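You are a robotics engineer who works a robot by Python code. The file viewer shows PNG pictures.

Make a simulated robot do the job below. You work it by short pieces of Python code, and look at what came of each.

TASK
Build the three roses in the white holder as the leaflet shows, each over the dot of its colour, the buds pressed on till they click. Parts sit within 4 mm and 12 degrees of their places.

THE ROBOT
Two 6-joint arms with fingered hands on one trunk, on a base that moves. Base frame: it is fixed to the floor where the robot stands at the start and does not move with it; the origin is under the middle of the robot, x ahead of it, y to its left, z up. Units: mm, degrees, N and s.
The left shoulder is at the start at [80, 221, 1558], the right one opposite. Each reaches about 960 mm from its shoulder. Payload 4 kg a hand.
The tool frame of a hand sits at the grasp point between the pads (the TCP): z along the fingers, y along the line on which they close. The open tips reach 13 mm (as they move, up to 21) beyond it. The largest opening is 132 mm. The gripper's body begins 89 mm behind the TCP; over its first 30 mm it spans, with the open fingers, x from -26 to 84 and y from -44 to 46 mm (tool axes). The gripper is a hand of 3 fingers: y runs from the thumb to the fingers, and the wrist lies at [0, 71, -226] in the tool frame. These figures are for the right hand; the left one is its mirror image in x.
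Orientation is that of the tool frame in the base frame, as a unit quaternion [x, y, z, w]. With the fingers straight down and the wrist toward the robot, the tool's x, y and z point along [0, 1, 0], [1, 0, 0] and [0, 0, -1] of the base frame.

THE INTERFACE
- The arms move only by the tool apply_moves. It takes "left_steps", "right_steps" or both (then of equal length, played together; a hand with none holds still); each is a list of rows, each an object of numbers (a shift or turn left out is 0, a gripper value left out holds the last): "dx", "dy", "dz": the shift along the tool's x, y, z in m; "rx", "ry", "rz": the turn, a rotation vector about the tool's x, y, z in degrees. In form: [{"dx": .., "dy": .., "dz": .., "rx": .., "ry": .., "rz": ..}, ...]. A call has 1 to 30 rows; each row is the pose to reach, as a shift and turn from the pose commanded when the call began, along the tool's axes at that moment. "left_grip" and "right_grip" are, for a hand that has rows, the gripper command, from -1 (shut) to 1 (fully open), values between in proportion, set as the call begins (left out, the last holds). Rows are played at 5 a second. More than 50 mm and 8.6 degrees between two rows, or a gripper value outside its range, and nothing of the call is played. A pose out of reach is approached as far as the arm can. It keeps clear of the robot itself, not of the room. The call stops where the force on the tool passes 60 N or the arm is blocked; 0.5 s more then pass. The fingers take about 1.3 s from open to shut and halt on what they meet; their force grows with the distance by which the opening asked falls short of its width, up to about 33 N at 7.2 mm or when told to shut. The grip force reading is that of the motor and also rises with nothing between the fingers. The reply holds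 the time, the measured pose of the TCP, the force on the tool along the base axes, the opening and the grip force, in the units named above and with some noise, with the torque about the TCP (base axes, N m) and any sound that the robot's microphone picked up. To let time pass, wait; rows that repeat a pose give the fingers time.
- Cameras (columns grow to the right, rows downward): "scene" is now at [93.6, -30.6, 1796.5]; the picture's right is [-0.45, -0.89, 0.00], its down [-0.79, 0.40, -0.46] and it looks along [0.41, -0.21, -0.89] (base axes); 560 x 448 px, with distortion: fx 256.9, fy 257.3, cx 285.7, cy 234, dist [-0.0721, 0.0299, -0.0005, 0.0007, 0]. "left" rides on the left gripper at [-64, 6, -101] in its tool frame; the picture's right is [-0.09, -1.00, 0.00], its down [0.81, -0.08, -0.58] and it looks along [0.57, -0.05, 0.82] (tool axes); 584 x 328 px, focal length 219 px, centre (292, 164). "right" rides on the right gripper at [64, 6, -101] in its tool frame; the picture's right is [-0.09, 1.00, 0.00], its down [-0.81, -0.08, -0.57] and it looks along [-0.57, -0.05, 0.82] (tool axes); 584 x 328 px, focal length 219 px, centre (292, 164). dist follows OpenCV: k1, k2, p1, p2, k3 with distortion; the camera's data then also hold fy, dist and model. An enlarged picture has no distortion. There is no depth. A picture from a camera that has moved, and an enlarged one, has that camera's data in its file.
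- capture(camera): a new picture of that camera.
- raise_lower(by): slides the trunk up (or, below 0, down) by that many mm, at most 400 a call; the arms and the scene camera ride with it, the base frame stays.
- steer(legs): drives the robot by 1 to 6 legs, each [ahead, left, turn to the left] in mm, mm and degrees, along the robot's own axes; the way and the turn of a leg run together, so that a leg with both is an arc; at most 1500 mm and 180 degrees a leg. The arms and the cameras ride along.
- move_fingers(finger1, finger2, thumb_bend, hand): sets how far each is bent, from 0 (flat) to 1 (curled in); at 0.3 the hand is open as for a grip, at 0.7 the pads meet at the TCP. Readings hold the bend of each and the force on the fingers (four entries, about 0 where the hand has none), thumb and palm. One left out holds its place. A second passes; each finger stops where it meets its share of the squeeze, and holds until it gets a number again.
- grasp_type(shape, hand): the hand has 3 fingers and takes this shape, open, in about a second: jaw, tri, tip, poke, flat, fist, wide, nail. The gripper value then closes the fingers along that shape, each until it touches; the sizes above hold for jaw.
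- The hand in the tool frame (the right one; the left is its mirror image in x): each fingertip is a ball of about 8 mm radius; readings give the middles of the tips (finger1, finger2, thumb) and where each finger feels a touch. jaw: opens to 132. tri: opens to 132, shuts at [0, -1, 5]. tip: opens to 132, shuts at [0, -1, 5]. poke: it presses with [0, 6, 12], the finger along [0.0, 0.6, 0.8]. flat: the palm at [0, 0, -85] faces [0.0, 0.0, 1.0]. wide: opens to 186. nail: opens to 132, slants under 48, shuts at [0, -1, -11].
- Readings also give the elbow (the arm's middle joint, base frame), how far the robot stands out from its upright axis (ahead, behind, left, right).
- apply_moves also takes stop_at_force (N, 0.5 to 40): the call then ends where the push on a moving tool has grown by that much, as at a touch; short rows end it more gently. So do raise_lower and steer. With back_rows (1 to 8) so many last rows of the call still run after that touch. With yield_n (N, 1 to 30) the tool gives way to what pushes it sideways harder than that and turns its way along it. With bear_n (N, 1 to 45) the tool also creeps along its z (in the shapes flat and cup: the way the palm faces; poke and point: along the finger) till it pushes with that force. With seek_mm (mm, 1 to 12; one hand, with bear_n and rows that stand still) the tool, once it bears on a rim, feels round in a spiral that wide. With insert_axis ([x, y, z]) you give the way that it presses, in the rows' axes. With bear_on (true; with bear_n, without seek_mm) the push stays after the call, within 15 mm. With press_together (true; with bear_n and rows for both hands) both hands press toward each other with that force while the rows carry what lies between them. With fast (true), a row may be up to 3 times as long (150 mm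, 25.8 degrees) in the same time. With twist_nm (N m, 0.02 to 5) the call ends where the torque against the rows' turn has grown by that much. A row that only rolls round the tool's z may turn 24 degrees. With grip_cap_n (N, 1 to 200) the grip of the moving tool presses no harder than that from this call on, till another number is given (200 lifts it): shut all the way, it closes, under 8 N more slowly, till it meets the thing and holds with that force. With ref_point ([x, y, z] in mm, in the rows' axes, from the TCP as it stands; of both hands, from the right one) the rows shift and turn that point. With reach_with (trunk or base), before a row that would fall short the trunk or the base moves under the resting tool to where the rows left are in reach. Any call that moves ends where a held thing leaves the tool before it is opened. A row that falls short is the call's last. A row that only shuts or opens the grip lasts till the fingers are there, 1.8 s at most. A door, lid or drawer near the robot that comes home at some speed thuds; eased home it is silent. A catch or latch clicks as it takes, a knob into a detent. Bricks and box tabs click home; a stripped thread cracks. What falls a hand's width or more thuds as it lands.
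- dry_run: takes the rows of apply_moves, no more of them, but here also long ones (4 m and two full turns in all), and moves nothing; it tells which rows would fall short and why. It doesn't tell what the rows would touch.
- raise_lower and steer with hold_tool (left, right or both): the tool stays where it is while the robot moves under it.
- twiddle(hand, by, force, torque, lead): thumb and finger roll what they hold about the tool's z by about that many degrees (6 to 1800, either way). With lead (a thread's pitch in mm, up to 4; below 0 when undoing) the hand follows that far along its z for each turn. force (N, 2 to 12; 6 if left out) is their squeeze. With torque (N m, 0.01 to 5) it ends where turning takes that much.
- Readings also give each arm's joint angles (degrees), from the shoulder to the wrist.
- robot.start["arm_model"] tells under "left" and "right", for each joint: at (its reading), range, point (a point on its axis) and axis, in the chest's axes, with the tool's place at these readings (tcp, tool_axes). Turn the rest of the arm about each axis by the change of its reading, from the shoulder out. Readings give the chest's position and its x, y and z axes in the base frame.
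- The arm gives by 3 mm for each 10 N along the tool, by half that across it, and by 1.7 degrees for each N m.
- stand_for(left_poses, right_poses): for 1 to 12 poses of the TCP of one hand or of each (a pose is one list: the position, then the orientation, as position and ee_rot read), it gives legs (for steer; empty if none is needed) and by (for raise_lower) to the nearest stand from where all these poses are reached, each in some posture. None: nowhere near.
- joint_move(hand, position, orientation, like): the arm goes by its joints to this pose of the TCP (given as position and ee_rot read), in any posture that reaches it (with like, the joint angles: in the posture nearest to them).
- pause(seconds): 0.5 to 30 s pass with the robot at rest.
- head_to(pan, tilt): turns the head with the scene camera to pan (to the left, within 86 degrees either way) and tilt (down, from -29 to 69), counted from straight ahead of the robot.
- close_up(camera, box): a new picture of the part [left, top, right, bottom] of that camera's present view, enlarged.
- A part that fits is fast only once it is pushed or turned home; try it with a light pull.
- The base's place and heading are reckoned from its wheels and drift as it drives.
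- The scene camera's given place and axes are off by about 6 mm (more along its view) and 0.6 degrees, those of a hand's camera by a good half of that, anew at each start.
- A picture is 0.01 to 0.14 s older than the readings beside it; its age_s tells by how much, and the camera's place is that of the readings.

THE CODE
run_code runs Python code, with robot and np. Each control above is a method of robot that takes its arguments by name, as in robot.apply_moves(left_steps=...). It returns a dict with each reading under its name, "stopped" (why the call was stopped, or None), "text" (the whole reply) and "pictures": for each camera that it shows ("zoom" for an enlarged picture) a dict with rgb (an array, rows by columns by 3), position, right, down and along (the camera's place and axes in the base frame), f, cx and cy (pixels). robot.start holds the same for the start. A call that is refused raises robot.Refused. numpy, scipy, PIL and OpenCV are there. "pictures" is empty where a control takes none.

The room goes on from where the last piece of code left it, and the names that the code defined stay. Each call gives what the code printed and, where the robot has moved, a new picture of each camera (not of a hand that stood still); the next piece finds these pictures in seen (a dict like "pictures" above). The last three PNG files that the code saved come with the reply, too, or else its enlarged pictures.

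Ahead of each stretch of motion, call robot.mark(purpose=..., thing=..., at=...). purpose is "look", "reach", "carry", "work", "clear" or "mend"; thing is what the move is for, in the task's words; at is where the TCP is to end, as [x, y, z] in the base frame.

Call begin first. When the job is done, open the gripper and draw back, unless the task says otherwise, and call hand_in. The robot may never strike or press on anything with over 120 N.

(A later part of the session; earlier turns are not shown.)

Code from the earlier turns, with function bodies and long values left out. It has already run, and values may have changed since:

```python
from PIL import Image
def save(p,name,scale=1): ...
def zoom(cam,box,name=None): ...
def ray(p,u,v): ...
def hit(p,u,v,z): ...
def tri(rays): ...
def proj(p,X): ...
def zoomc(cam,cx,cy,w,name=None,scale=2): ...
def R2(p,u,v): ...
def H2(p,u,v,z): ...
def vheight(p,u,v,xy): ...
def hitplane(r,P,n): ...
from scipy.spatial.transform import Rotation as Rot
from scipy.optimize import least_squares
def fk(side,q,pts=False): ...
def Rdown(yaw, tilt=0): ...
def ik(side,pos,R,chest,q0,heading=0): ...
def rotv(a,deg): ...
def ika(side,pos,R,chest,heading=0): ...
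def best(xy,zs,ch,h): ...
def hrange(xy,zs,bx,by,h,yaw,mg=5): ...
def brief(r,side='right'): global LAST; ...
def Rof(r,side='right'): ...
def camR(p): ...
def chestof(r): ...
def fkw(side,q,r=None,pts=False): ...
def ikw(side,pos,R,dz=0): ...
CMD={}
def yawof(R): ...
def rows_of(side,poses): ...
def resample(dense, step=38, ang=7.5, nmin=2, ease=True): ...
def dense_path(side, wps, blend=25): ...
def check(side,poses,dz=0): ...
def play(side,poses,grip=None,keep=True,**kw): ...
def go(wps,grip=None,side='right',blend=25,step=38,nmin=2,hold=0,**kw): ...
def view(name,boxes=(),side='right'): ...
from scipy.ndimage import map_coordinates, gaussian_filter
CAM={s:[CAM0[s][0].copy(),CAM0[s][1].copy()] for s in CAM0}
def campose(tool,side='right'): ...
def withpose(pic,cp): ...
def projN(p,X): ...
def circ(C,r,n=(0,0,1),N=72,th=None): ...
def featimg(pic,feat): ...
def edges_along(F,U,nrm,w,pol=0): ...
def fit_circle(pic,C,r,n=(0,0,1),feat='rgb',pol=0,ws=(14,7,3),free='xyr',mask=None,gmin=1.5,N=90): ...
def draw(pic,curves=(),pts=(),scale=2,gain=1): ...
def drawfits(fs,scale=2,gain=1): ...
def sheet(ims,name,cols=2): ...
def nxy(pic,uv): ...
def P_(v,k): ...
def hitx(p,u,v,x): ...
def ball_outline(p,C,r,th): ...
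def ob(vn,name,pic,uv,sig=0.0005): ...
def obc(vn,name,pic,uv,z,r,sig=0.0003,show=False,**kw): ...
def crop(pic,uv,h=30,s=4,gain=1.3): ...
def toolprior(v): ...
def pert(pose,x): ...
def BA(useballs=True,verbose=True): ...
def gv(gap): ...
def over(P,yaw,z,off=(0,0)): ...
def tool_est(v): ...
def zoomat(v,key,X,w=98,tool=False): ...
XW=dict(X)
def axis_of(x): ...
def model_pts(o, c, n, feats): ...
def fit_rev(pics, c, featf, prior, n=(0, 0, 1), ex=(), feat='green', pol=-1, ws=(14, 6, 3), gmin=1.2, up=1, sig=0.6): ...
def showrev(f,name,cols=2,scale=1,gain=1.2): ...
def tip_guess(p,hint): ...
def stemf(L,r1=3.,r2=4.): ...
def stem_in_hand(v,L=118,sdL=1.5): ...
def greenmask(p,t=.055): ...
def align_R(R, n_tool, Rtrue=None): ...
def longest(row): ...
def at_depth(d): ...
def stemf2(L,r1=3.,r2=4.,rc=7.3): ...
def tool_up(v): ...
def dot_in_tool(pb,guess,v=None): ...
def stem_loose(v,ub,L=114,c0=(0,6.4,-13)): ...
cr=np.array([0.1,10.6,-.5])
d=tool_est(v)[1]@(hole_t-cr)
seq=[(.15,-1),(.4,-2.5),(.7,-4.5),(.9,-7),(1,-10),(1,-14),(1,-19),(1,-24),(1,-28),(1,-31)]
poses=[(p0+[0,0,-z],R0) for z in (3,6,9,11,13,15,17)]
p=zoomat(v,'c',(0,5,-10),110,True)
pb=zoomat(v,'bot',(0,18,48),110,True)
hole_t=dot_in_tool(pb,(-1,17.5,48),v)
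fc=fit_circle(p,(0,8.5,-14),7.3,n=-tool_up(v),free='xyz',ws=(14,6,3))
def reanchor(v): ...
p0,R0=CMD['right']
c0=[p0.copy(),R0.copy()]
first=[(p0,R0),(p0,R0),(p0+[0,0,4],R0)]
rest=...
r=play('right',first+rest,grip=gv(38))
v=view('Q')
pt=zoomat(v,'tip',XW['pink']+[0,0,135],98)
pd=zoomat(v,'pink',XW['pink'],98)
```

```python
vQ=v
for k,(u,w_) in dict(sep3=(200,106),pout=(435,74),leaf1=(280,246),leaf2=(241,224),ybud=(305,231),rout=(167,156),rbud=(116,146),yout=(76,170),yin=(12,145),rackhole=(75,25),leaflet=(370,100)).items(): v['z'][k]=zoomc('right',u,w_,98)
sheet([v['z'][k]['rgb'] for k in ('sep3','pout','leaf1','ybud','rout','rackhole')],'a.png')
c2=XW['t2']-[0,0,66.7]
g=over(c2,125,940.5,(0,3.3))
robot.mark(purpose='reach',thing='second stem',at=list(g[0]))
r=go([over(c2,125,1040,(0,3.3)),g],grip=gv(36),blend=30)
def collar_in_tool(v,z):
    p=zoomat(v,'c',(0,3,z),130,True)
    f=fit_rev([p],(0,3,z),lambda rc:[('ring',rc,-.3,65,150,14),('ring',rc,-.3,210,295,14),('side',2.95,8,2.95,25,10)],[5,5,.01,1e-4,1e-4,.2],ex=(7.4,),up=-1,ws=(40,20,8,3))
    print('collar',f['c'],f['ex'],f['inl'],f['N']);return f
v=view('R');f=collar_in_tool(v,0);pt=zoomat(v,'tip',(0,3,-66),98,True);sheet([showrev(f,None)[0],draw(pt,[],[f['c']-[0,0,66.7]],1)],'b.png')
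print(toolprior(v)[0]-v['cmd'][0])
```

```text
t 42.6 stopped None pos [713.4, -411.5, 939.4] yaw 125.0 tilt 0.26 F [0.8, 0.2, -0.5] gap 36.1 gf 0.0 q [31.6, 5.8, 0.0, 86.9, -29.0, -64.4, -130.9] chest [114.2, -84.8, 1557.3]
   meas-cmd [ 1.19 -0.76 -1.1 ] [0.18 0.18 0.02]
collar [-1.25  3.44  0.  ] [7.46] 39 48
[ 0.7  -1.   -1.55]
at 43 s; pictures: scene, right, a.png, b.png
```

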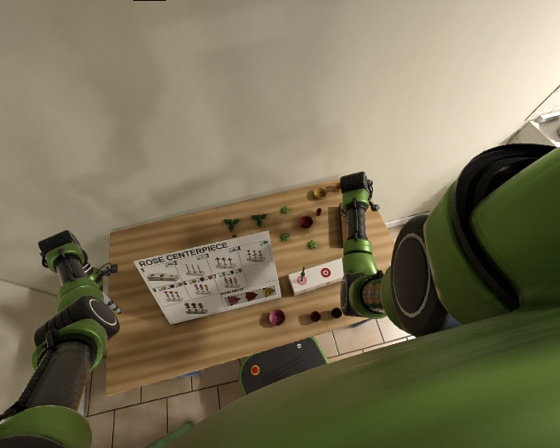

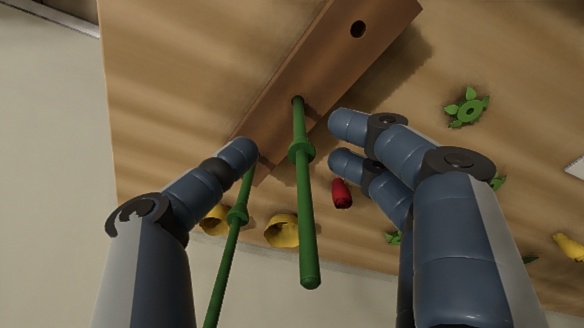

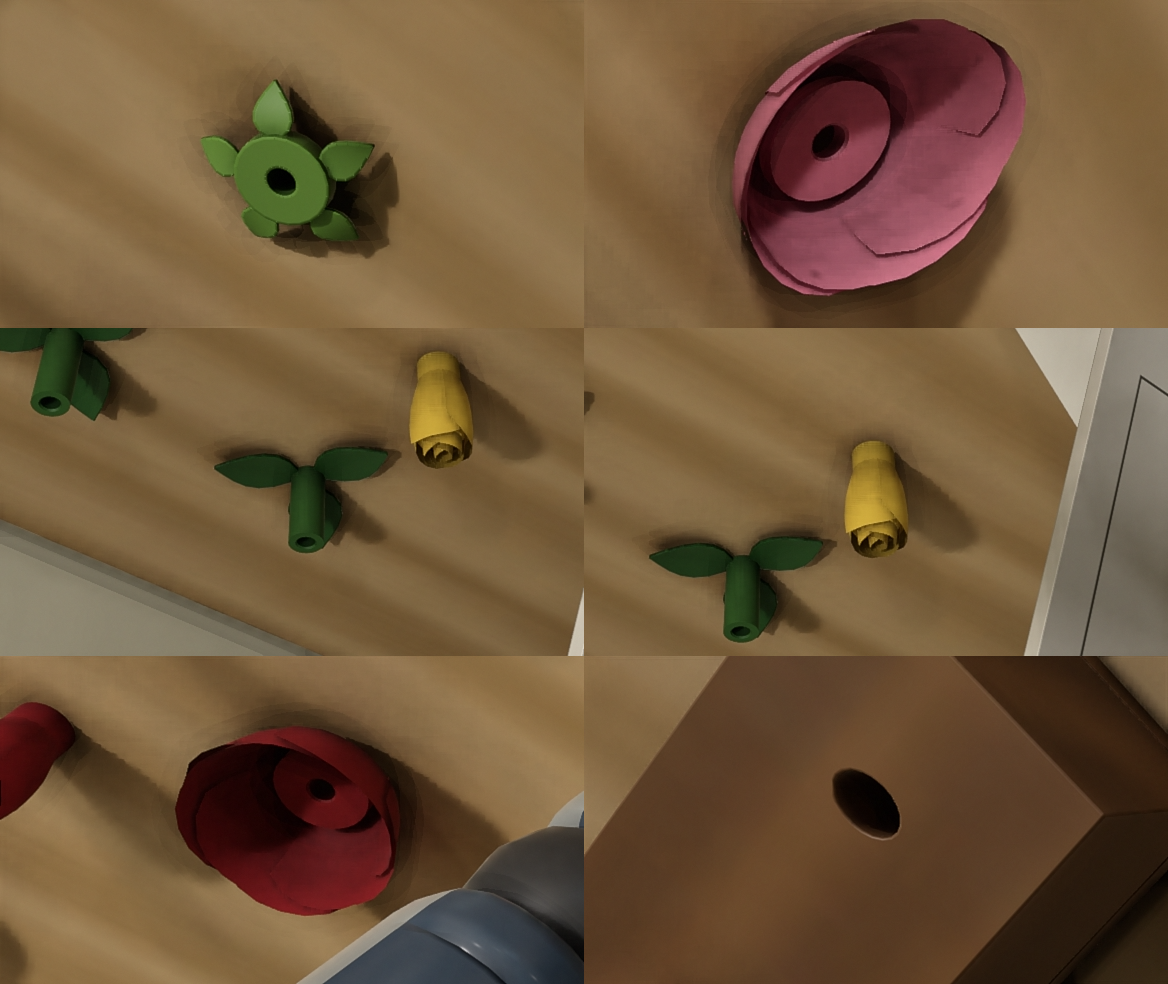

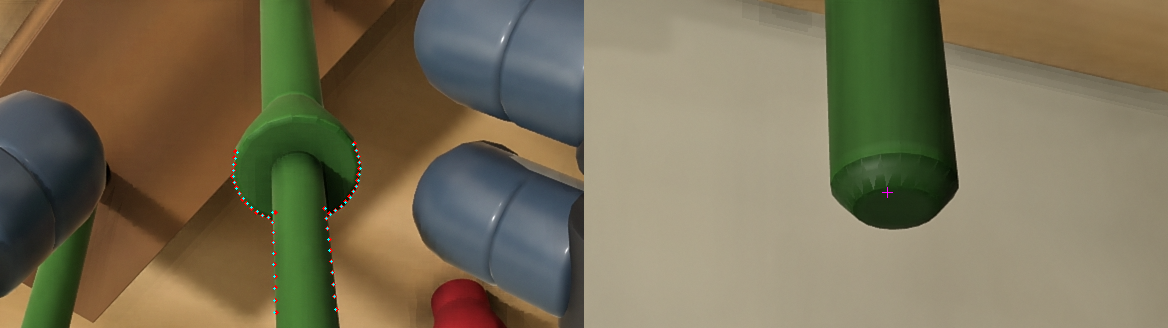

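```python
def shift_tool(d,side='right'):
    p0,R0=CMD[side];return (p0+R0@np.array(d,float),R0)
reanchor_R=lambda v: CMD[v['side']].__setitem__(1,Rot.from_matrix([toolprior(v)[1],v['cmd'][1]]).mean([2,1]).as_matrix())
reanchor_R(v)
g=shift_tool((-.6,0,-1.8))
robot.mark(purpose='reach',thing='second stem',at=list(g[0]))
r=play('right',[g]*6,grip=-1,grip_cap_n=7)
print(r['right_finger forces'],r.get('right_touch'),r['right_fingertips'])
def stemf3(r1=2.95,r2=3.95,rc=7.4):
    return [('side',r1,14,r1,64,40),('side',r2,-45,r2,-76,30),('ring',rc,-.3,115,150,8),('ring',rc,-.3,210,235,6),('ring',r1-1.0,66.7,140,220,10)]
def stem_top(v,c0=(0,3.6,0)):
    p=zoomat(v,'c',(0,3,0),130,True);pt=zoomat(v,'tip',(0,4,-66),98,True);pm=zoomat(v,'mid',(0,3,-35),130,True);pl=zoomat(v,'low',(0,3,70),98,True)
    u=tip_guess(pt,(longest(greenmask(pt,.12)[5]).mean(),5))
    def g(x):
        n=axis_of(x)*[1,1,-1]
        return np.r_[(projN(pt,x[:3]+n*66.7-[1.95,0,0])[0]-u)/2,(x[:3]-c0)/[.3,.5,1.5],x[3]/.01]
    x=least_squares(g,[*c0,0,0]).x
    f=fit_rev([pl,p,pm,pt],x[:3],stemf3,[.3,2,1.5,.02,.05,.1,.1,.2],n=x[3:5],ex=(2.95,3.95,7.4),up=-1,ws=(14,6,3))
    f['bot']=f['c']-f['n']*114
    print('collar',f['c'],'tilt deg',f['n'][:2]*57.3,'ex',f['ex'],'inl',f['inl'],f['N'],'bottom',f['bot'])
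    return f
v=view('S2');f=stem_top(v);showrev(f,'a.png')
```

```text
t 44.3 stopped None pos [712.3, -411.1, 941.3] yaw 125.0 tilt 0.23 F [0.1, 0.2, 0.0] gap 4.0 gf 7.0 q [31.6, 5.8, 0.0, 87.2, -28.9, -64.6, -131.0] chest [114.0, -84.8, 1557.3]
   meas-cmd [-0.4 -0.7 -1. ] [ 0.13 -0.05  0.03]
[2.5, 3.6, 0.0, 0.1, 5.8, 0.1] [[5.9, 7.2, 3.2], [-7.2, 8.4, 2.8], [0.2, -1.8, 2.1]] [[12.3, 9.4, 5.1], [-12.0, 13.2, 5.1], [-0.4, -9.3, 3.4]]
collar [-0.09  4.22 -1.7 ] tilt deg [-0.26  0.63] ex [2.82 4.05 7.35] inl 155 165 bottom [  0.43   2.96 112.29]
at 44 s; pictures: scene, right, a.png
```

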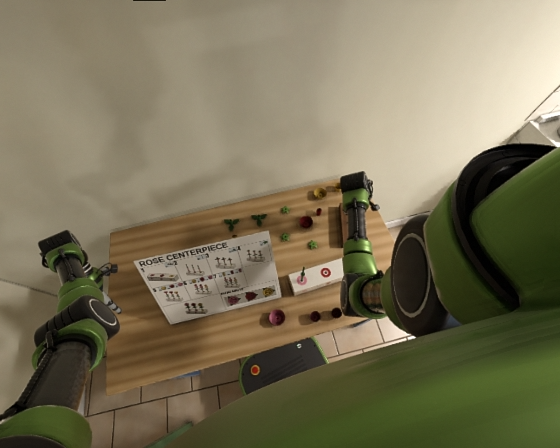

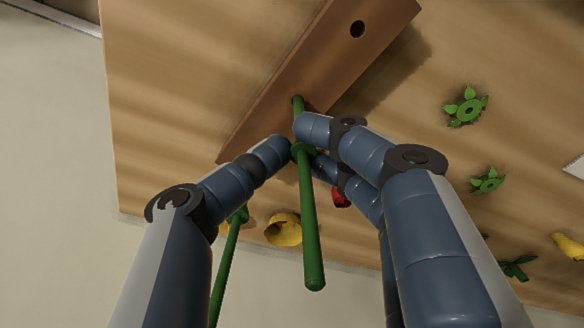

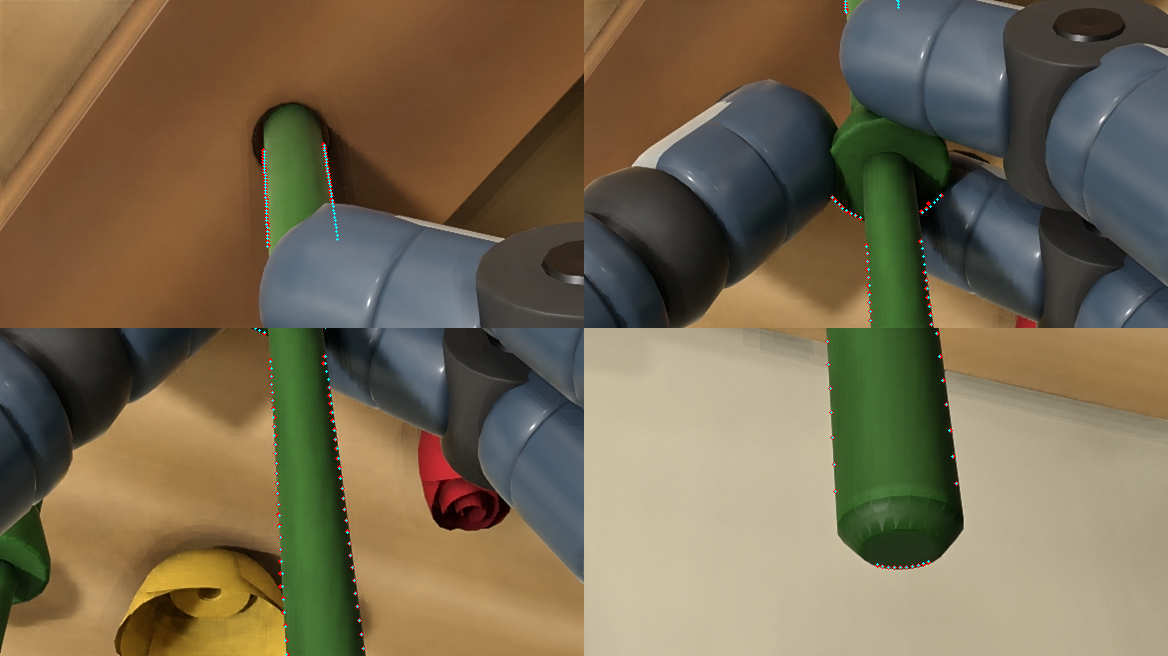

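```python
def carry_stem(f,hole,yaw,thing):
    p0,R0=CMD['right'];c0=[p0.copy(),R0.copy()]
    Rn=align_R(Rdown(yaw),f['n']);h=(hole+[0,0,6]-Rn@f['bot'],Rn)
    robot.mark(purpose='carry',thing=thing,at=list(h[0]))
    lift=[(p0+[0,0,dz],R0) for dz in (4,12,24,38)];CMD['right']=list(lift[-1])
    rest=resample(dense_path('right',[(p0+[0,0,72],R0),(h[0]+[0,0,16],Rn),h],blend=[22,14]),step=30);CMD['right']=c0
    assert check('right',lift+rest)>3
    r=play('right',lift+rest+[rest[-1]]);print(r['right_finger forces'],r.get('right_touch'),r['right_fingertips']);return r
def foot_top(pb,f):
    # topmost edge of the stem's foot along the stem's image axis
    a=projN(pb,f['bot'])[0];b=projN(pb,f['bot']+f['n']*25)[0];d=(a-b)/np.linalg.norm(a-b)
    F=featimg(pb,'green');E,g=edges_along(F,np.array([a+d*20]),np.array([d]),45,-1);return E[0]
def stem_full(v,ub=None):
    f=stem_top(v);pb=zoomat(v,'bot',f['bot']+[0,0,3],98,True)
    if ub is None: ub=foot_top(pb,f)
    pics=[pb]+[withpose(v['z'][k],CAM['right']) for k in ('low','c','mid','tip')]
    def g(x):
        n=axis_of(x)*[1,1,-1]
        return np.r_[(projN(pb,x[:3]-n*114+[2.95,0,0])[0]-ub)/[3,.5],(x[:3]-f['c'])/.2,(x[4]-f['n'][1])/.001]
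    x=least_squares(g,[*f['c'],*f['n'][:2]]).x
    ft=lambda r1,r2,rc: stemf3(r1,r2,rc)+[('side',r2,-76,r2,-109,20),('ring',2.95,-114,-30,30,12)]
    f=fit_rev(pics,x[:3],ft,[.3,2,1.5,.02,.05,.1,.1,.2],n=x[3:5],ex=(2.9,3.95,7.4),up=-1,ws=(8,5,3))
    f['bot']=f['c']-f['n']*114
    print('collar',f['c'],'tilt deg',f['n'][:2]*57.3,'inl',f['inl'],f['N'],'bottom',f['bot'],'ub',ub,projN(pb,f['bot']+[2.95,0,0])[0])
    return f,pb
r=carry_stem(f,XW['red'],135,'second stem to the red hole')
v=view('T');f,pb=stem_full(v);hole_t=dot_in_tool(pb,f['bot']+[0,0,6],v)
print('foot-hole',tool_est(v)[1]@(f['bot']-hole_t),'up',tool_up(v)[:2]*57.3)
sheet([showrev(f,None,scale=2)[0]],'a.png',1)
```

```text
t 47.9 stopped None pos [505.8, -272.7, 995.5] yaw 135.2 tilt 0.36 F [0.4, -0.2, -0.1] gap 3.5 gf 6.4 q [7.5, -28.4, 0.0, 126.7, -33.2, -76.4, -121.5] chest [112.4, -84.7, 1558.0]
   meas-cmd [0.36 0.36 0.99] [-0.36 -0.03  0.18]
[2.6, 4.4, 0.0, 0.1, 5.9, 0.0] [[5.6, 6.5, 1.6], [-7.0, 8.5, 3.3], [0.4, -2.4, 2.2]] [[11.6, 8.7, 5.0], [-12.1, 12.3, 5.0], [-0.4, -9.3, 3.4]]
collar [-0.16  4.31 -2.23] tilt deg [-0.3  1.6] ex [2.8  3.94 7.1 ] inl 148 167 bottom [  0.44   1.14 111.73]
collar [-0.03  4.31 -2.52] tilt deg [-3.01  1.7 ] inl 251 295 bottom [  5.96   0.92 111.27] ub [285.45 114.88] [286.02 114.93]
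dot [ -2.27   3.17 120.87] 82
foot-hole [-4.17 -7.5   9.55] up [-0.15  0.53]
at 48 s; pictures: scene, right, a.png
```

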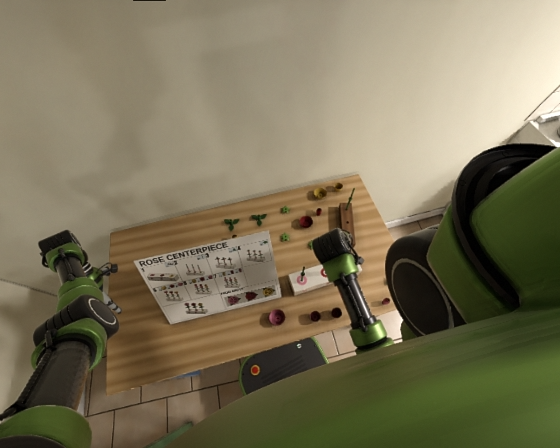

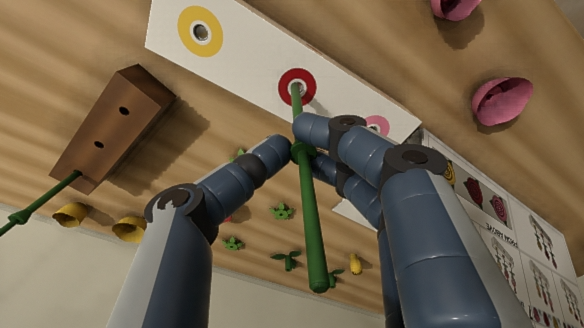

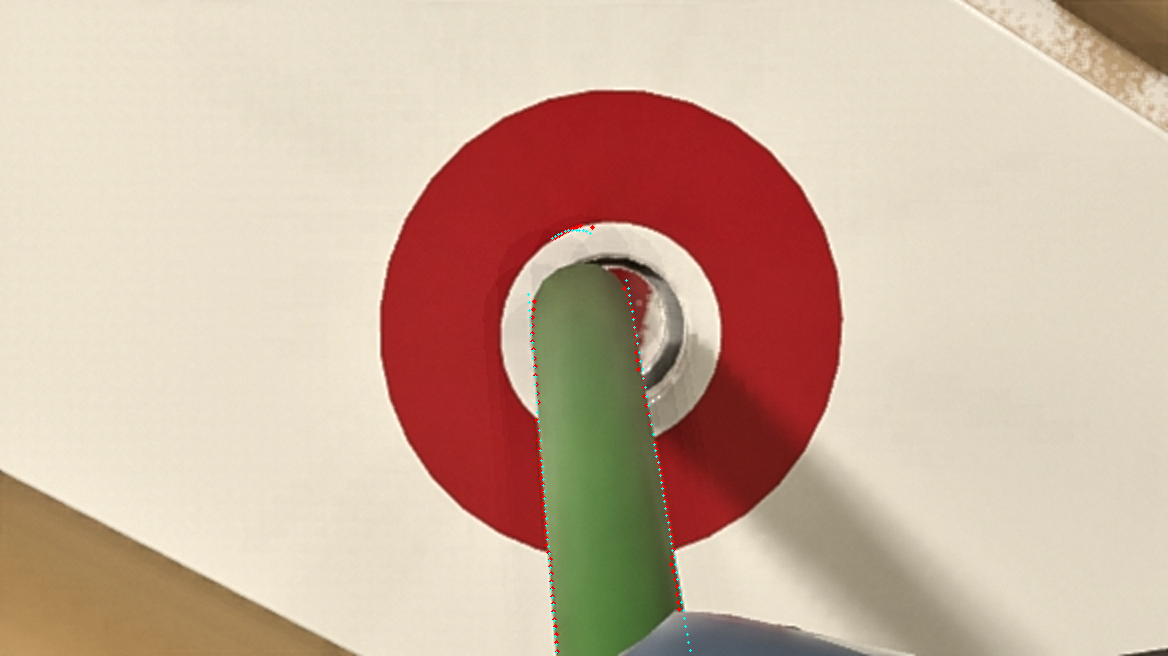

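```python
def foot_top(pb,f):
    a=projN(pb,f['bot'])[0];b=projN(pb,f['bot']+f['n']*25)[0];d=(a-b)/np.linalg.norm(a-b)
    F=featimg(pb,'green')[...,0];s=np.arange(-45,75,.5);P=a+s[:,None]*d
    val=map_coordinates(F,[P[:,1]-.5,P[:,0]-.5],order=1,mode='nearest');i=np.argmax(val<6);return P[i]
f,pb=stem_full(v);hole_t=dot_in_tool(pb,f['bot']+[0,0,6],v)
print('foot-hole',tool_est(v)[1]@(f['bot']-hole_t),'up',tool_up(v)[:2]*57.3)
py=zoomat(v,'yel',XW['yel'],98);py=withpose(py,CAM['right']);Rt=tool_est(v)[1]
yt=dot_in_tool(py,hole_t+Rt.T@(XW['yel']-XW['red']),v);print(np.linalg.norm(yt-hole_t),Rt@(yt-hole_t))
sheet([showrev(f,None,scale=2)[0]],'a.png',1)
vT=v
for k,(u,w_) in dict(sep2=(282,212),sep1=(233,243),pout=(500,100),pin=(455,10),ybud=(357,264),yin=(68,214),leaf2=(287,260)).items(): v['z'][k]=zoomc('right',u,w_,98)
```

```text
collar [-0.17  4.31 -2.24] tilt deg [-0.26  1.59] ex [2.79 3.95 7.09] inl 149 170 bottom [  0.35   1.14 111.71]
collar [-0.2   4.31 -2.31] tilt deg [-1.77  1.65] inl 264 306 bottom [  3.32   1.02 111.59] ub [288.62 139.78] [288.24 131.34]
dot [ -2.26   3.17 120.87] 83
foot-hole [-2.38 -5.54  9.25] up [-0.15  0.53]
dot [ 52.41 -75.06 119.62] 90
95.44357028135728 [ 16.84 -93.94   0.38]
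at 48 s; pictures: a.png
```

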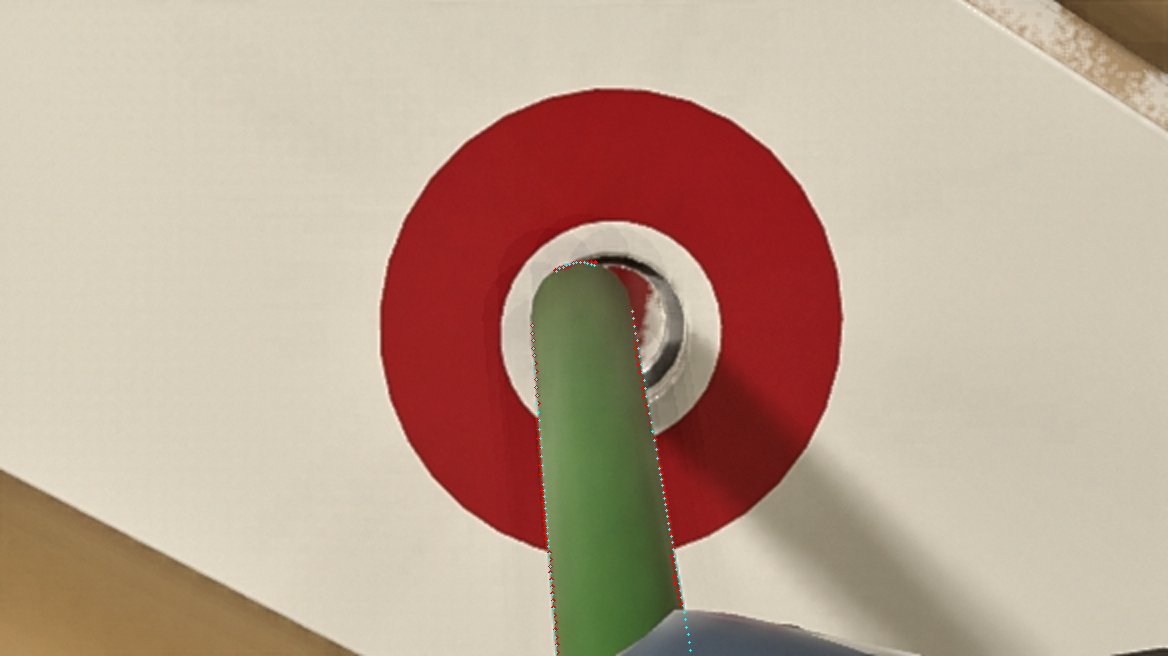

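```python
p0,R0=CMD['right'];Rt=tool_est(v)[1]
bot=f['bot'].copy();Hw=p0+R0@hole_t;Rn=align_R(R0,f['n'],Rt)
robot.mark(purpose='carry',thing='second stem into the red hole',at=list(at_depth(42)[0]))
ps=resample(dense_path('right',[at_depth(-2.5)]),step=5,ang=1.5)
r=play('right',ps)
print(r['right_finger forces'],r.get('right_touch'),r['right_fingertips'])
v=view('U');f,pb=stem_full(v);hole_t=dot_in_tool(pb,f['bot']+[0,0,2.5],v)
print('foot-hole',tool_est(v)[1]@(f['bot']-hole_t),'up',tool_up(v)[:2]*57.3)
sheet([showrev(f,None,scale=2)[0]],'a.png',1)
```

```text
t 49.0 stopped None pos [505.6, -271.9, 986.2] yaw 135.2 tilt 2.21 F [-0.5, -0.1, 0.1] gap 3.5 gf 6.4 q [9.2, -28.5, 0.0, 125.5, -31.1, -74.1, -121.7] chest [112.7, -84.3, 1557.2]
   meas-cmd [-1.56 -0.63 -1.55] [-0.36  0.13  0.17]
[2.7, 4.3, 0.0, 0.0, 5.9, 0.0] [[6.5, 6.0, 2.0], [-7.6, 9.1, 3.4], [-0.5, -2.3, 2.3]] [[11.6, 8.7, 5.0], [-12.1, 12.3, 5.0], [-0.4, -9.3, 3.4]]
collar [-0.07  4.31 -2.45] tilt deg [-0.03  1.62] ex [2.78 3.91 7.04] inl 147 167 bottom [ -0.01   1.1  111.51]
collar [-0.31  4.32 -2.33] tilt deg [-0.03  1.61] inl 224 297 bottom [ -0.25   1.13 111.62] ub [289.89 150.72] [290.94 151.89]
dot [  2.49   0.12 111.96] 83
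foot-hole [1.21 2.63 0.45] up [-1.7   1.69]
at 49 s; pictures: scene, right, a.png
```

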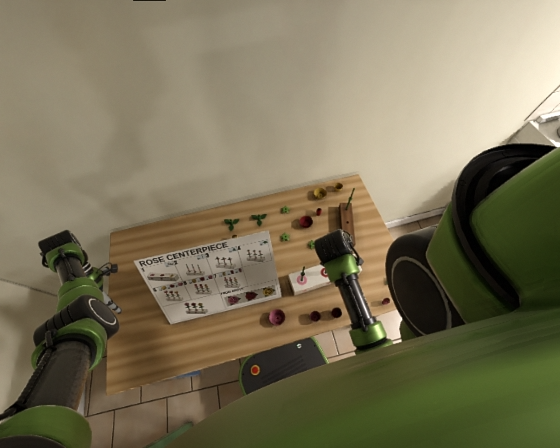

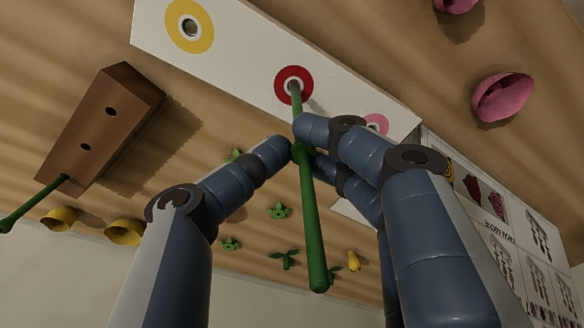

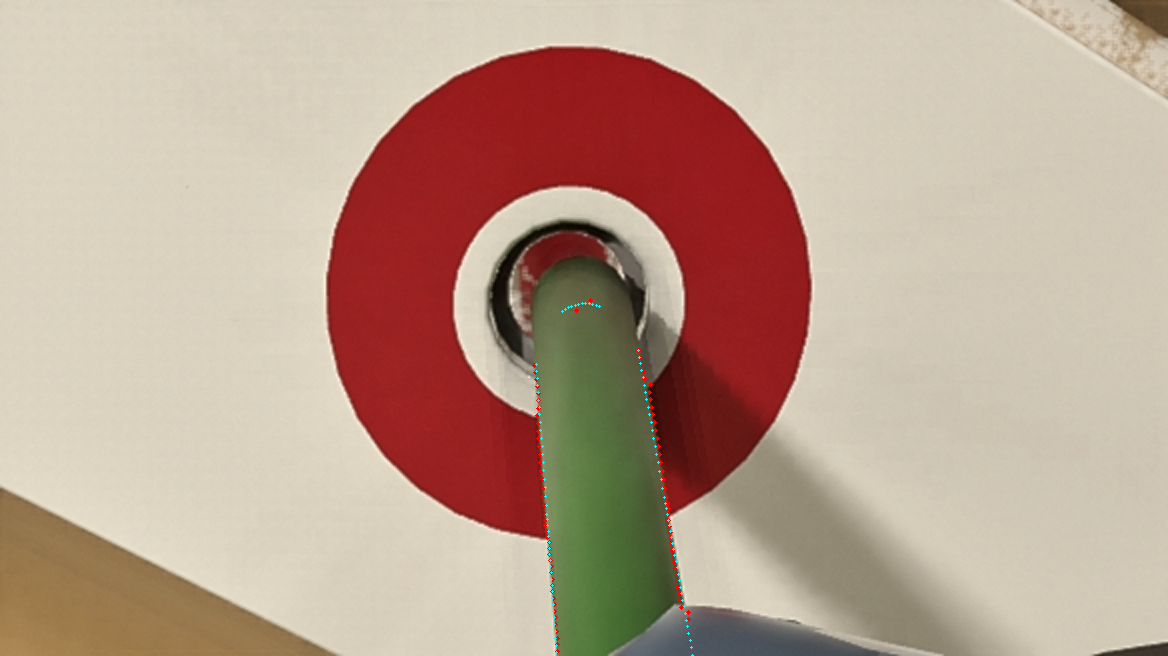

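```python
f,pb=stem_full(v,np.array([291,128.]));hole_t=dot_in_tool(pb,f['bot']+[0,0,1],v)
p0,R0=CMD['right'];d=R0@(hole_t-f['bot']);print(d)
r=play('right',[(p0+[d[0],d[1],z],R0) for z in (0,0,-1.3,-2.7,-4)])
print(r['right_finger forces'],r.get('right_touch'),r['right_fingertips'])
v=view('V');f2=stem_top(v);pb=zoomat(v,'bot',f['bot'],98,True);hole_t=dot_in_tool(pb,f['bot']+[0,0,-3.5],v)
sheet([crop(pb,projN(pb,hole_t)[0],54,5,1.1)],'a.png',1)
```

```text
collar [-0.05  4.31 -2.46] tilt deg [0.01 1.61] ex [2.78 3.91 7.06] inl 153 170 bottom [ -0.07   1.1  111.49]
collar [-0.19  4.33 -2.37] tilt deg [-1.82  1.65] inl 263 301 bottom [  3.43   1.05 111.53] ub [291. 128.] [288.35 127.69]
dot [  2.47   0.12 111.97] 83
[ 1.34  0.04 -0.44]
t 50.3 stopped None pos [506.5, -269.2, 983.0] yaw 135.5 tilt 2.32 F [-0.2, -0.3, -0.6] gap 3.1 gf 4.7 q [8.8, -28.3, 0.0, 124.7, -31.3, -73.8, -121.1] chest [112.8, -84.3, 1557.2]
   meas-cmd [-2.    2.03 -0.75] [-0.25  0.16  0.43]
[2.2, 4.0, 0.1, 0.0, 3.8, 0.0] [[5.9, 7.7, 1.4], [-6.4, 9.3, 3.0], [0.0, -3.4, 1.9]] [[11.6, 8.7, 5.0], [-12.1, 12.3, 5.0], [-0.4, -9.3, 3.4]]
collar [-0.01  3.93 -2.53] tilt deg [-0.72  1.85] ex [2.78 3.91 7.08] inl 139 165 bottom [  1.43   0.25 111.4 ]
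dot [  4.08   0.17 107.85] 82
at 50 s; pictures: scene, right, a.png
```

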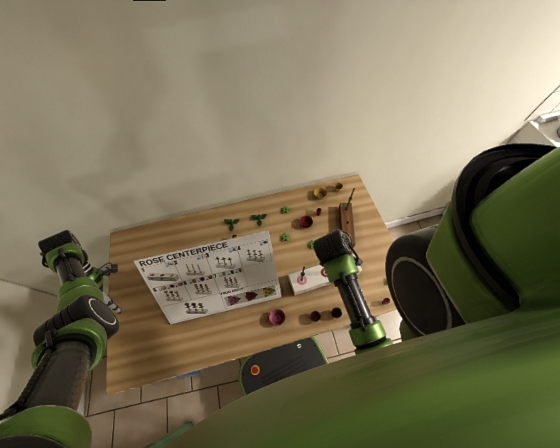

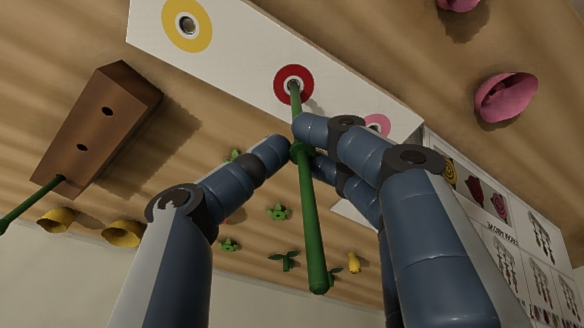

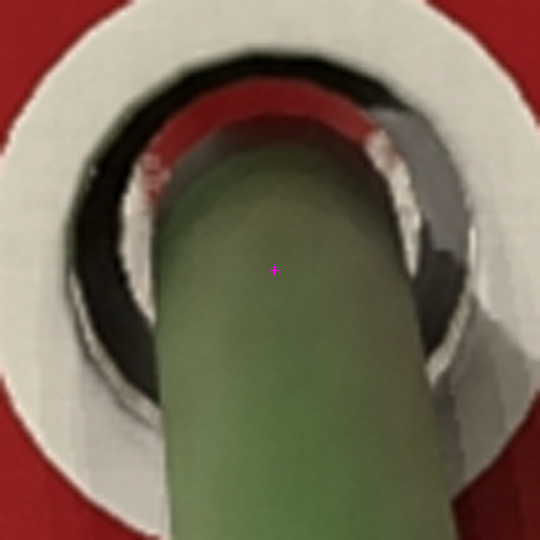

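```python
p0,R0=CMD['right'];d=tool_est(v)[1]@(hole_t-f2['c']);print(d)
poses=[(p0+[d[0]*min(1,z/20),d[1]*min(1,z/20),-z],R0) for z in (3,7,12,17,22,27,32,36,38.5,40)]
r=play('right',poses,stop_at_force=3)
print(r['right_finger forces'],r.get('right_touch'),r['right_fingertips'])
v=view('W');p=zoomat(v,'c',(0,4,-2),130,True);pb=zoomat(v,'bot',(2,2,68),110,True)
sheet([pb['rgb'],draw(p,[circ(f2['c'],7.4)],[],1)],'a.png')
```

```text
[  -0.23   -0.92 -110.52]
t 52.9 stopped None pos [506.9, -272.2, 942.2] yaw 135.2 tilt 2.28 F [0.1, 0.7, 0.1] gap 1.4 gf 5.1 q [9.6, -27.9, 0.0, 117.8, -32.3, -67.8, -118.0] chest [112.8, -84.2, 1557.3]
   meas-cmd [-1.38 -0.05 -1.55] [-0.3   0.28  0.18]
[1.2, 0.6, 0.1, 0.0, 1.5, 0.0] [[7.7, 8.7, 0.6], [-4.8, 10.2, -0.7], [1.7, 1.9, 0.8]] [[11.6, 6.6, 3.8], [-12.3, 9.4, 4.8], [0.6, -6.2, 2.8]]
at 53 s; pictures: scene, right, a.png
```

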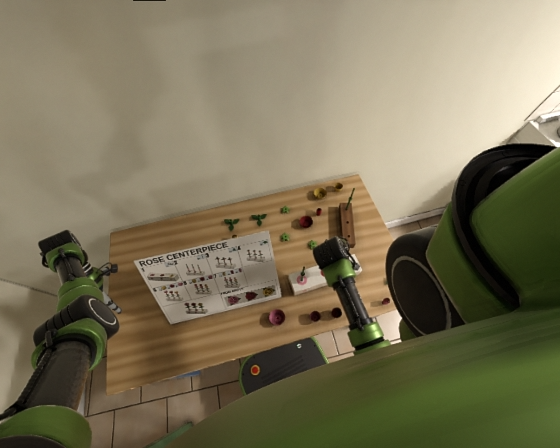

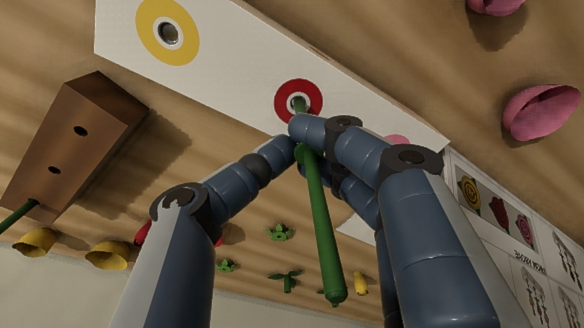

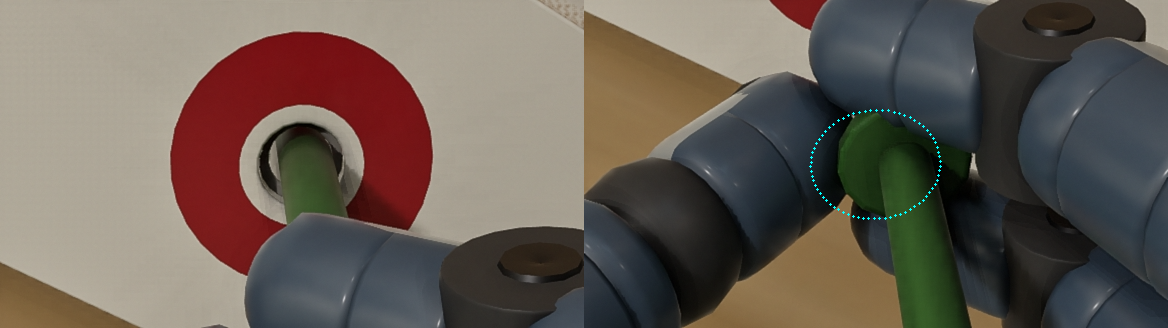

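```python
def leave_and_go(up_xy,zup,wps,grip,yaw0,thing_left,thing_next,blend=25,step=32,wait=2):
    p0,R0=CMD['right'];c0=[p0.copy(),R0.copy()]
    first=[(p0,R0)]*wait+[(p0+[0,0,4],R0)];CMD['right']=list(first[-1])
    rest=resample(dense_path('right',[(np.r_[up_xy,zup],yaw0)]+wps,blend=blend),step=step);CMD['right']=c0
    return first+rest
reanchor(v)
c1=XW['t1']-[0,0,66.7];g=over(c1,125,941.5,(0,3.5))
ps=leave_and_go(CMD['right'][0][:2],1052,[over(c1,125,1048,(0,3.5)),g],gv(38),135,'','',blend=[16,28])
print(len(ps),check('right',ps))
k=next(i for i,(p,R) in enumerate(ps) if p[2]>1035)+1
robot.mark(purpose='clear',thing='second stem, then on to the third stem',at=list(g[0]))
r=play('right',ps,grip=gv(37))
v=view('X');f=collar_in_tool(v,0);pt=zoomat(v,'tip',(0,3,-66),98,True);sheet([showrev(f,None)[0],draw(pt,[],[f['c']-[0,0,66.7]],1)],'b.png')
print(toolprior(v)[0]-v['cmd'][0])
f=stem_top(v,c0=tuple(f['c']))
```

```text
21 13.012284656542022
t 58.4 stopped None pos [777.0, -420.1, 942.4] yaw 125.2 tilt 0.34 F [0.3, 0.5, 0.6] gap 37.4 gf 0.1 q [31.1, 16.4, 0.0, 73.4, -29.7, -62.0, -128.9] chest [114.5, -85.0, 1557.8]
   meas-cmd [0.44 1.42 0.9 ] [0.33 0.1  0.17]
collar [1.54 2.77 0.  ] [7.22] 35 44
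[0.8  0.79 0.53]
collar [1.36 2.81 0.76] tilt deg [0.33 0.27] ex [2.82 4.01 7.46] inl 172 183 bottom [  0.71   2.26 114.76]
at 58 s; pictures: scene, right, b.png
```

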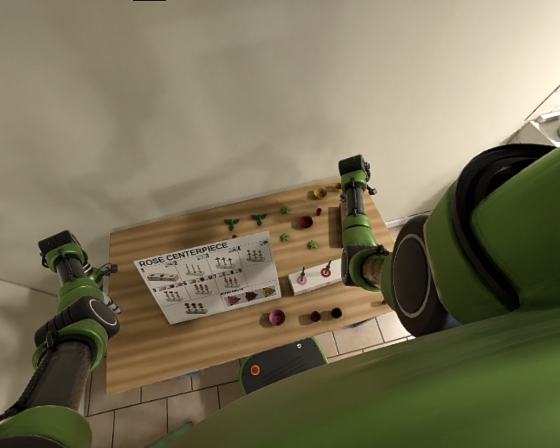

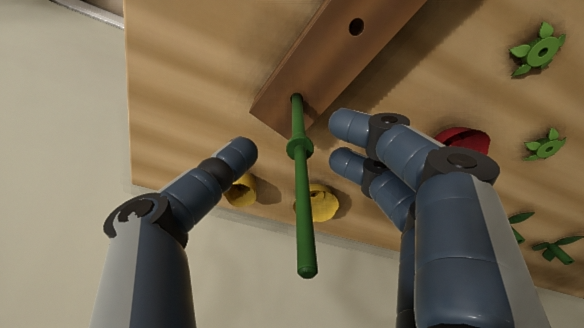

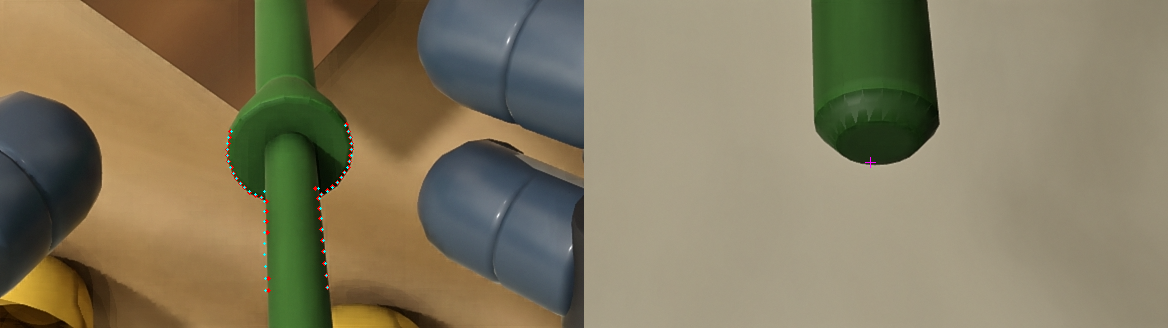

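```python
vX=v
for k,(u,w_) in dict(sep3=(535,52),sep2=(545,146),yin=(240,190),yout=(320,203),rack=(290,100),rackhole=(356,27),leaf2=(553,250)).items(): v['z'][k]=zoomc('right',u,w_,98)
reanchor_R(v)
g=shift_tool((.9,-.7,0))
robot.mark(purpose='reach',thing='third stem',at=list(g[0]))
r=play('right',[g]*6,grip=-1,grip_cap_n=7)
print(r['right_finger forces'],r.get('right_touch'),r['right_fingertips'])
v=view('Y');f=stem_top(v)
assert r['right_finger forces'][4]>3 and abs(f['c'][2])<3
f['n']=np.array([-.015,.026,-1]);f['n']/=np.linalg.norm(f['n']);f['bot']=f['c']-f['n']*114
r=carry_stem(f,XW['yel'],125,'third stem to the yellow hole')
v=view('Z');f=stem_top(v);pb=zoomat(v,'bot',f['bot']+[0,0,3],98,True);hole_t=dot_in_tool(pb,f['bot']+[0,0,6],v)
Image.fromarray(draw(pb,[],[hole_t],2)).save('a.png')
```

```text
t 60.1 stopped None pos [777.9, -421.3, 942.9] yaw 125.2 tilt 0.23 F [0.2, 0.6, -0.6] gap 6.1 gf 6.8 q [31.3, 16.5, 0.0, 73.3, -29.7, -61.9, -129.1] chest [114.6, -85.0, 1557.8]
   meas-cmd [1.68 1.31 1.4 ] [0.06 0.02 0.08]
[3.8, 1.6, 0.1, 0.1, 4.6, 0.0] [[7.3, 9.0, 3.7], [-4.8, 5.0, 3.3], [1.1, -2.8, 3.7]] [[12.3, 13.4, 4.6], [-11.8, 5.6, 4.0], [-0.6, -8.8, 3.4]]
collar [0.54 3.29 2.47] tilt deg [ 0.29 -0.09] ex [3.07 4.04 6.97] inl 148 169 bottom [ -0.04   3.46 116.47]
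t 63.9 stopped None pos [520.7, -366.0, 999.2] yaw 125.2 tilt 1.60 F [0.3, 0.0, 0.6] gap 3.2 gf 4.9 q [31.9, -24.3, 0.0, 125.0, -25.9, -71.5, -135.1] chest [113.4, -85.5, 1557.2]
   meas-cmd [-1.22 -0.21  0.56] [-0.12 -0.25  0.16]
[3.8, 0.9, 0.0, 0.1, 3.7, 0.0] [[6.9, 10.0, 4.0], [-5.4, 5.2, 4.0], [0.6, -2.4, 4.1]] [[12.3, 13.4, 4.6], [-12.3, 6.0, 4.2], [-0.2, -9.8, 4.3]]
collar [0.45 3.76 2.68] tilt deg [ 1.25 -1.54] ex [3.04 3.86 6.86] inl 127 164 bottom [ -2.02   6.82 116.61]
dot [ -0.23   0.45 124.14] 82
at 64 s; pictures: scene, right, a.png
```

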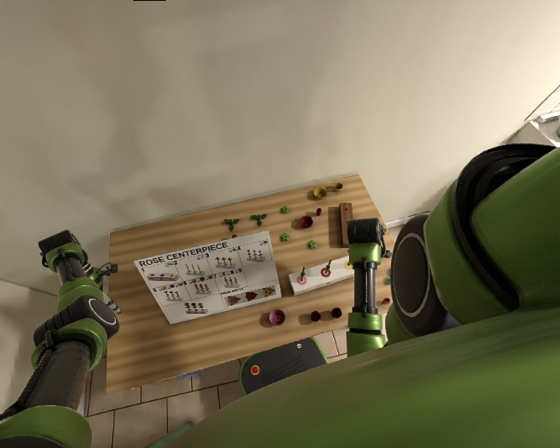

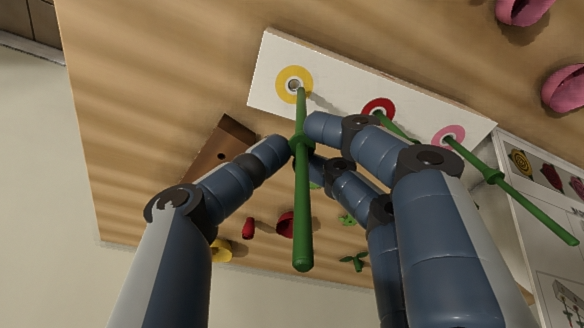

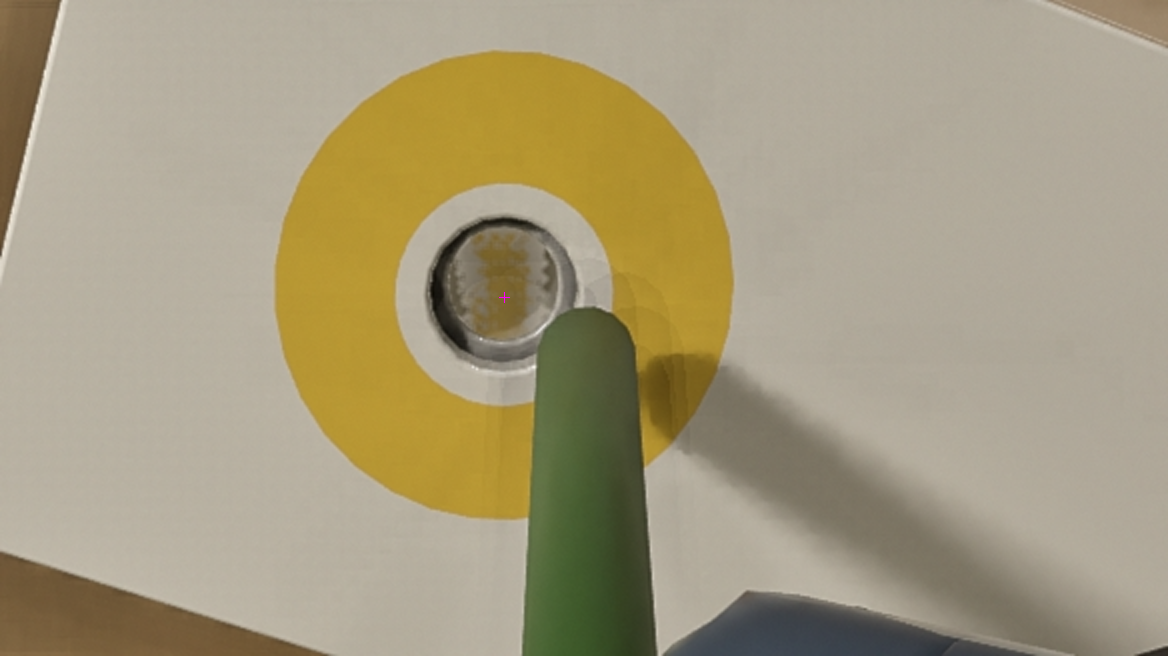

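```python
f,pb=stem_full(v,np.array([293.5,154.]));hole_t=dot_in_tool(pb,hole_t,v)
p0,R0=CMD['right'];Rt=tool_est(v)[1]
bot=f['bot'].copy();Hw=p0+R0@hole_t;Rn=align_R(R0,f['n'],Rt)
print('foot-hole',Rt@(f['bot']-hole_t),np.degrees(Rot.from_matrix(Rn@R0.T).as_rotvec()))
robot.mark(purpose='carry',thing='third stem into the yellow hole',at=list(at_depth(43)[0]))
r=play('right',resample(dense_path('right',[at_depth(-3)]),step=5,ang=1.6))
print(r['right_finger forces'],r.get('right_touch'),r['right_fingertips'])
v=view('a1');f2=stem_top(v,tuple(f['c']));pb=zoomat(v,'bot',f2['bot']+[0,0,3],98,True);hole_t=dot_in_tool(pb,f['bot']+[0,0,3],v)
Image.fromarray(draw(pb,[],[hole_t,f['bot']+[2.95,0,0]],2)).save('a.png');print(projN(pb,f['bot']+[2.95,0,0]))
```

```text
collar [0.47 3.75 2.47] tilt deg [ 1.56 -1.52] ex [3.03 3.89 6.98] inl 121 170 bottom [ -2.62   6.77 116.39]
collar [0.92 3.77 2.15] tilt deg [ 1.66 -1.52] inl 290 331 bottom [ -2.38   6.8  116.06] ub [293.5 154. ] [291.43 149.85]
dot [ -0.24   0.45 124.13] 82
foot-hole [-1.89  6.19  8.25] [-3.82  0.43  0.  ]
t 65.0 stopped None pos [524.5, -362.7, 995.1] yaw 124.9 tilt 2.07 F [-0.7, 0.4, -0.6] gap 3.2 gf 4.9 q [27.6, -23.8, 0.0, 123.3, -31.5, -72.1, -131.1] chest [113.2, -85.5, 1557.2]
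   meas-cmd [-0.16  1.54  1.31] [ 0.12 -0.01 -0.08]
[3.8, 0.6, 0.1, 0.0, 3.6, 0.0] [[7.3, 9.8, 4.3], [-4.7, 5.5, 4.4], [1.5, -3.8, 4.5]] [[12.3, 13.4, 4.6], [-12.3, 6.0, 4.2], [-0.2, -9.8, 4.3]]
collar [1.2  3.82 1.88] tilt deg [ 1.8  -1.73] ex [2.98 3.85 7.03] inl 132 171 bottom [ -2.37   7.27 115.77]
dot [ -0.91   6.7  119.13] 83
[[288.38 150.84]]
at 65 s; pictures: scene, right, a.png
```

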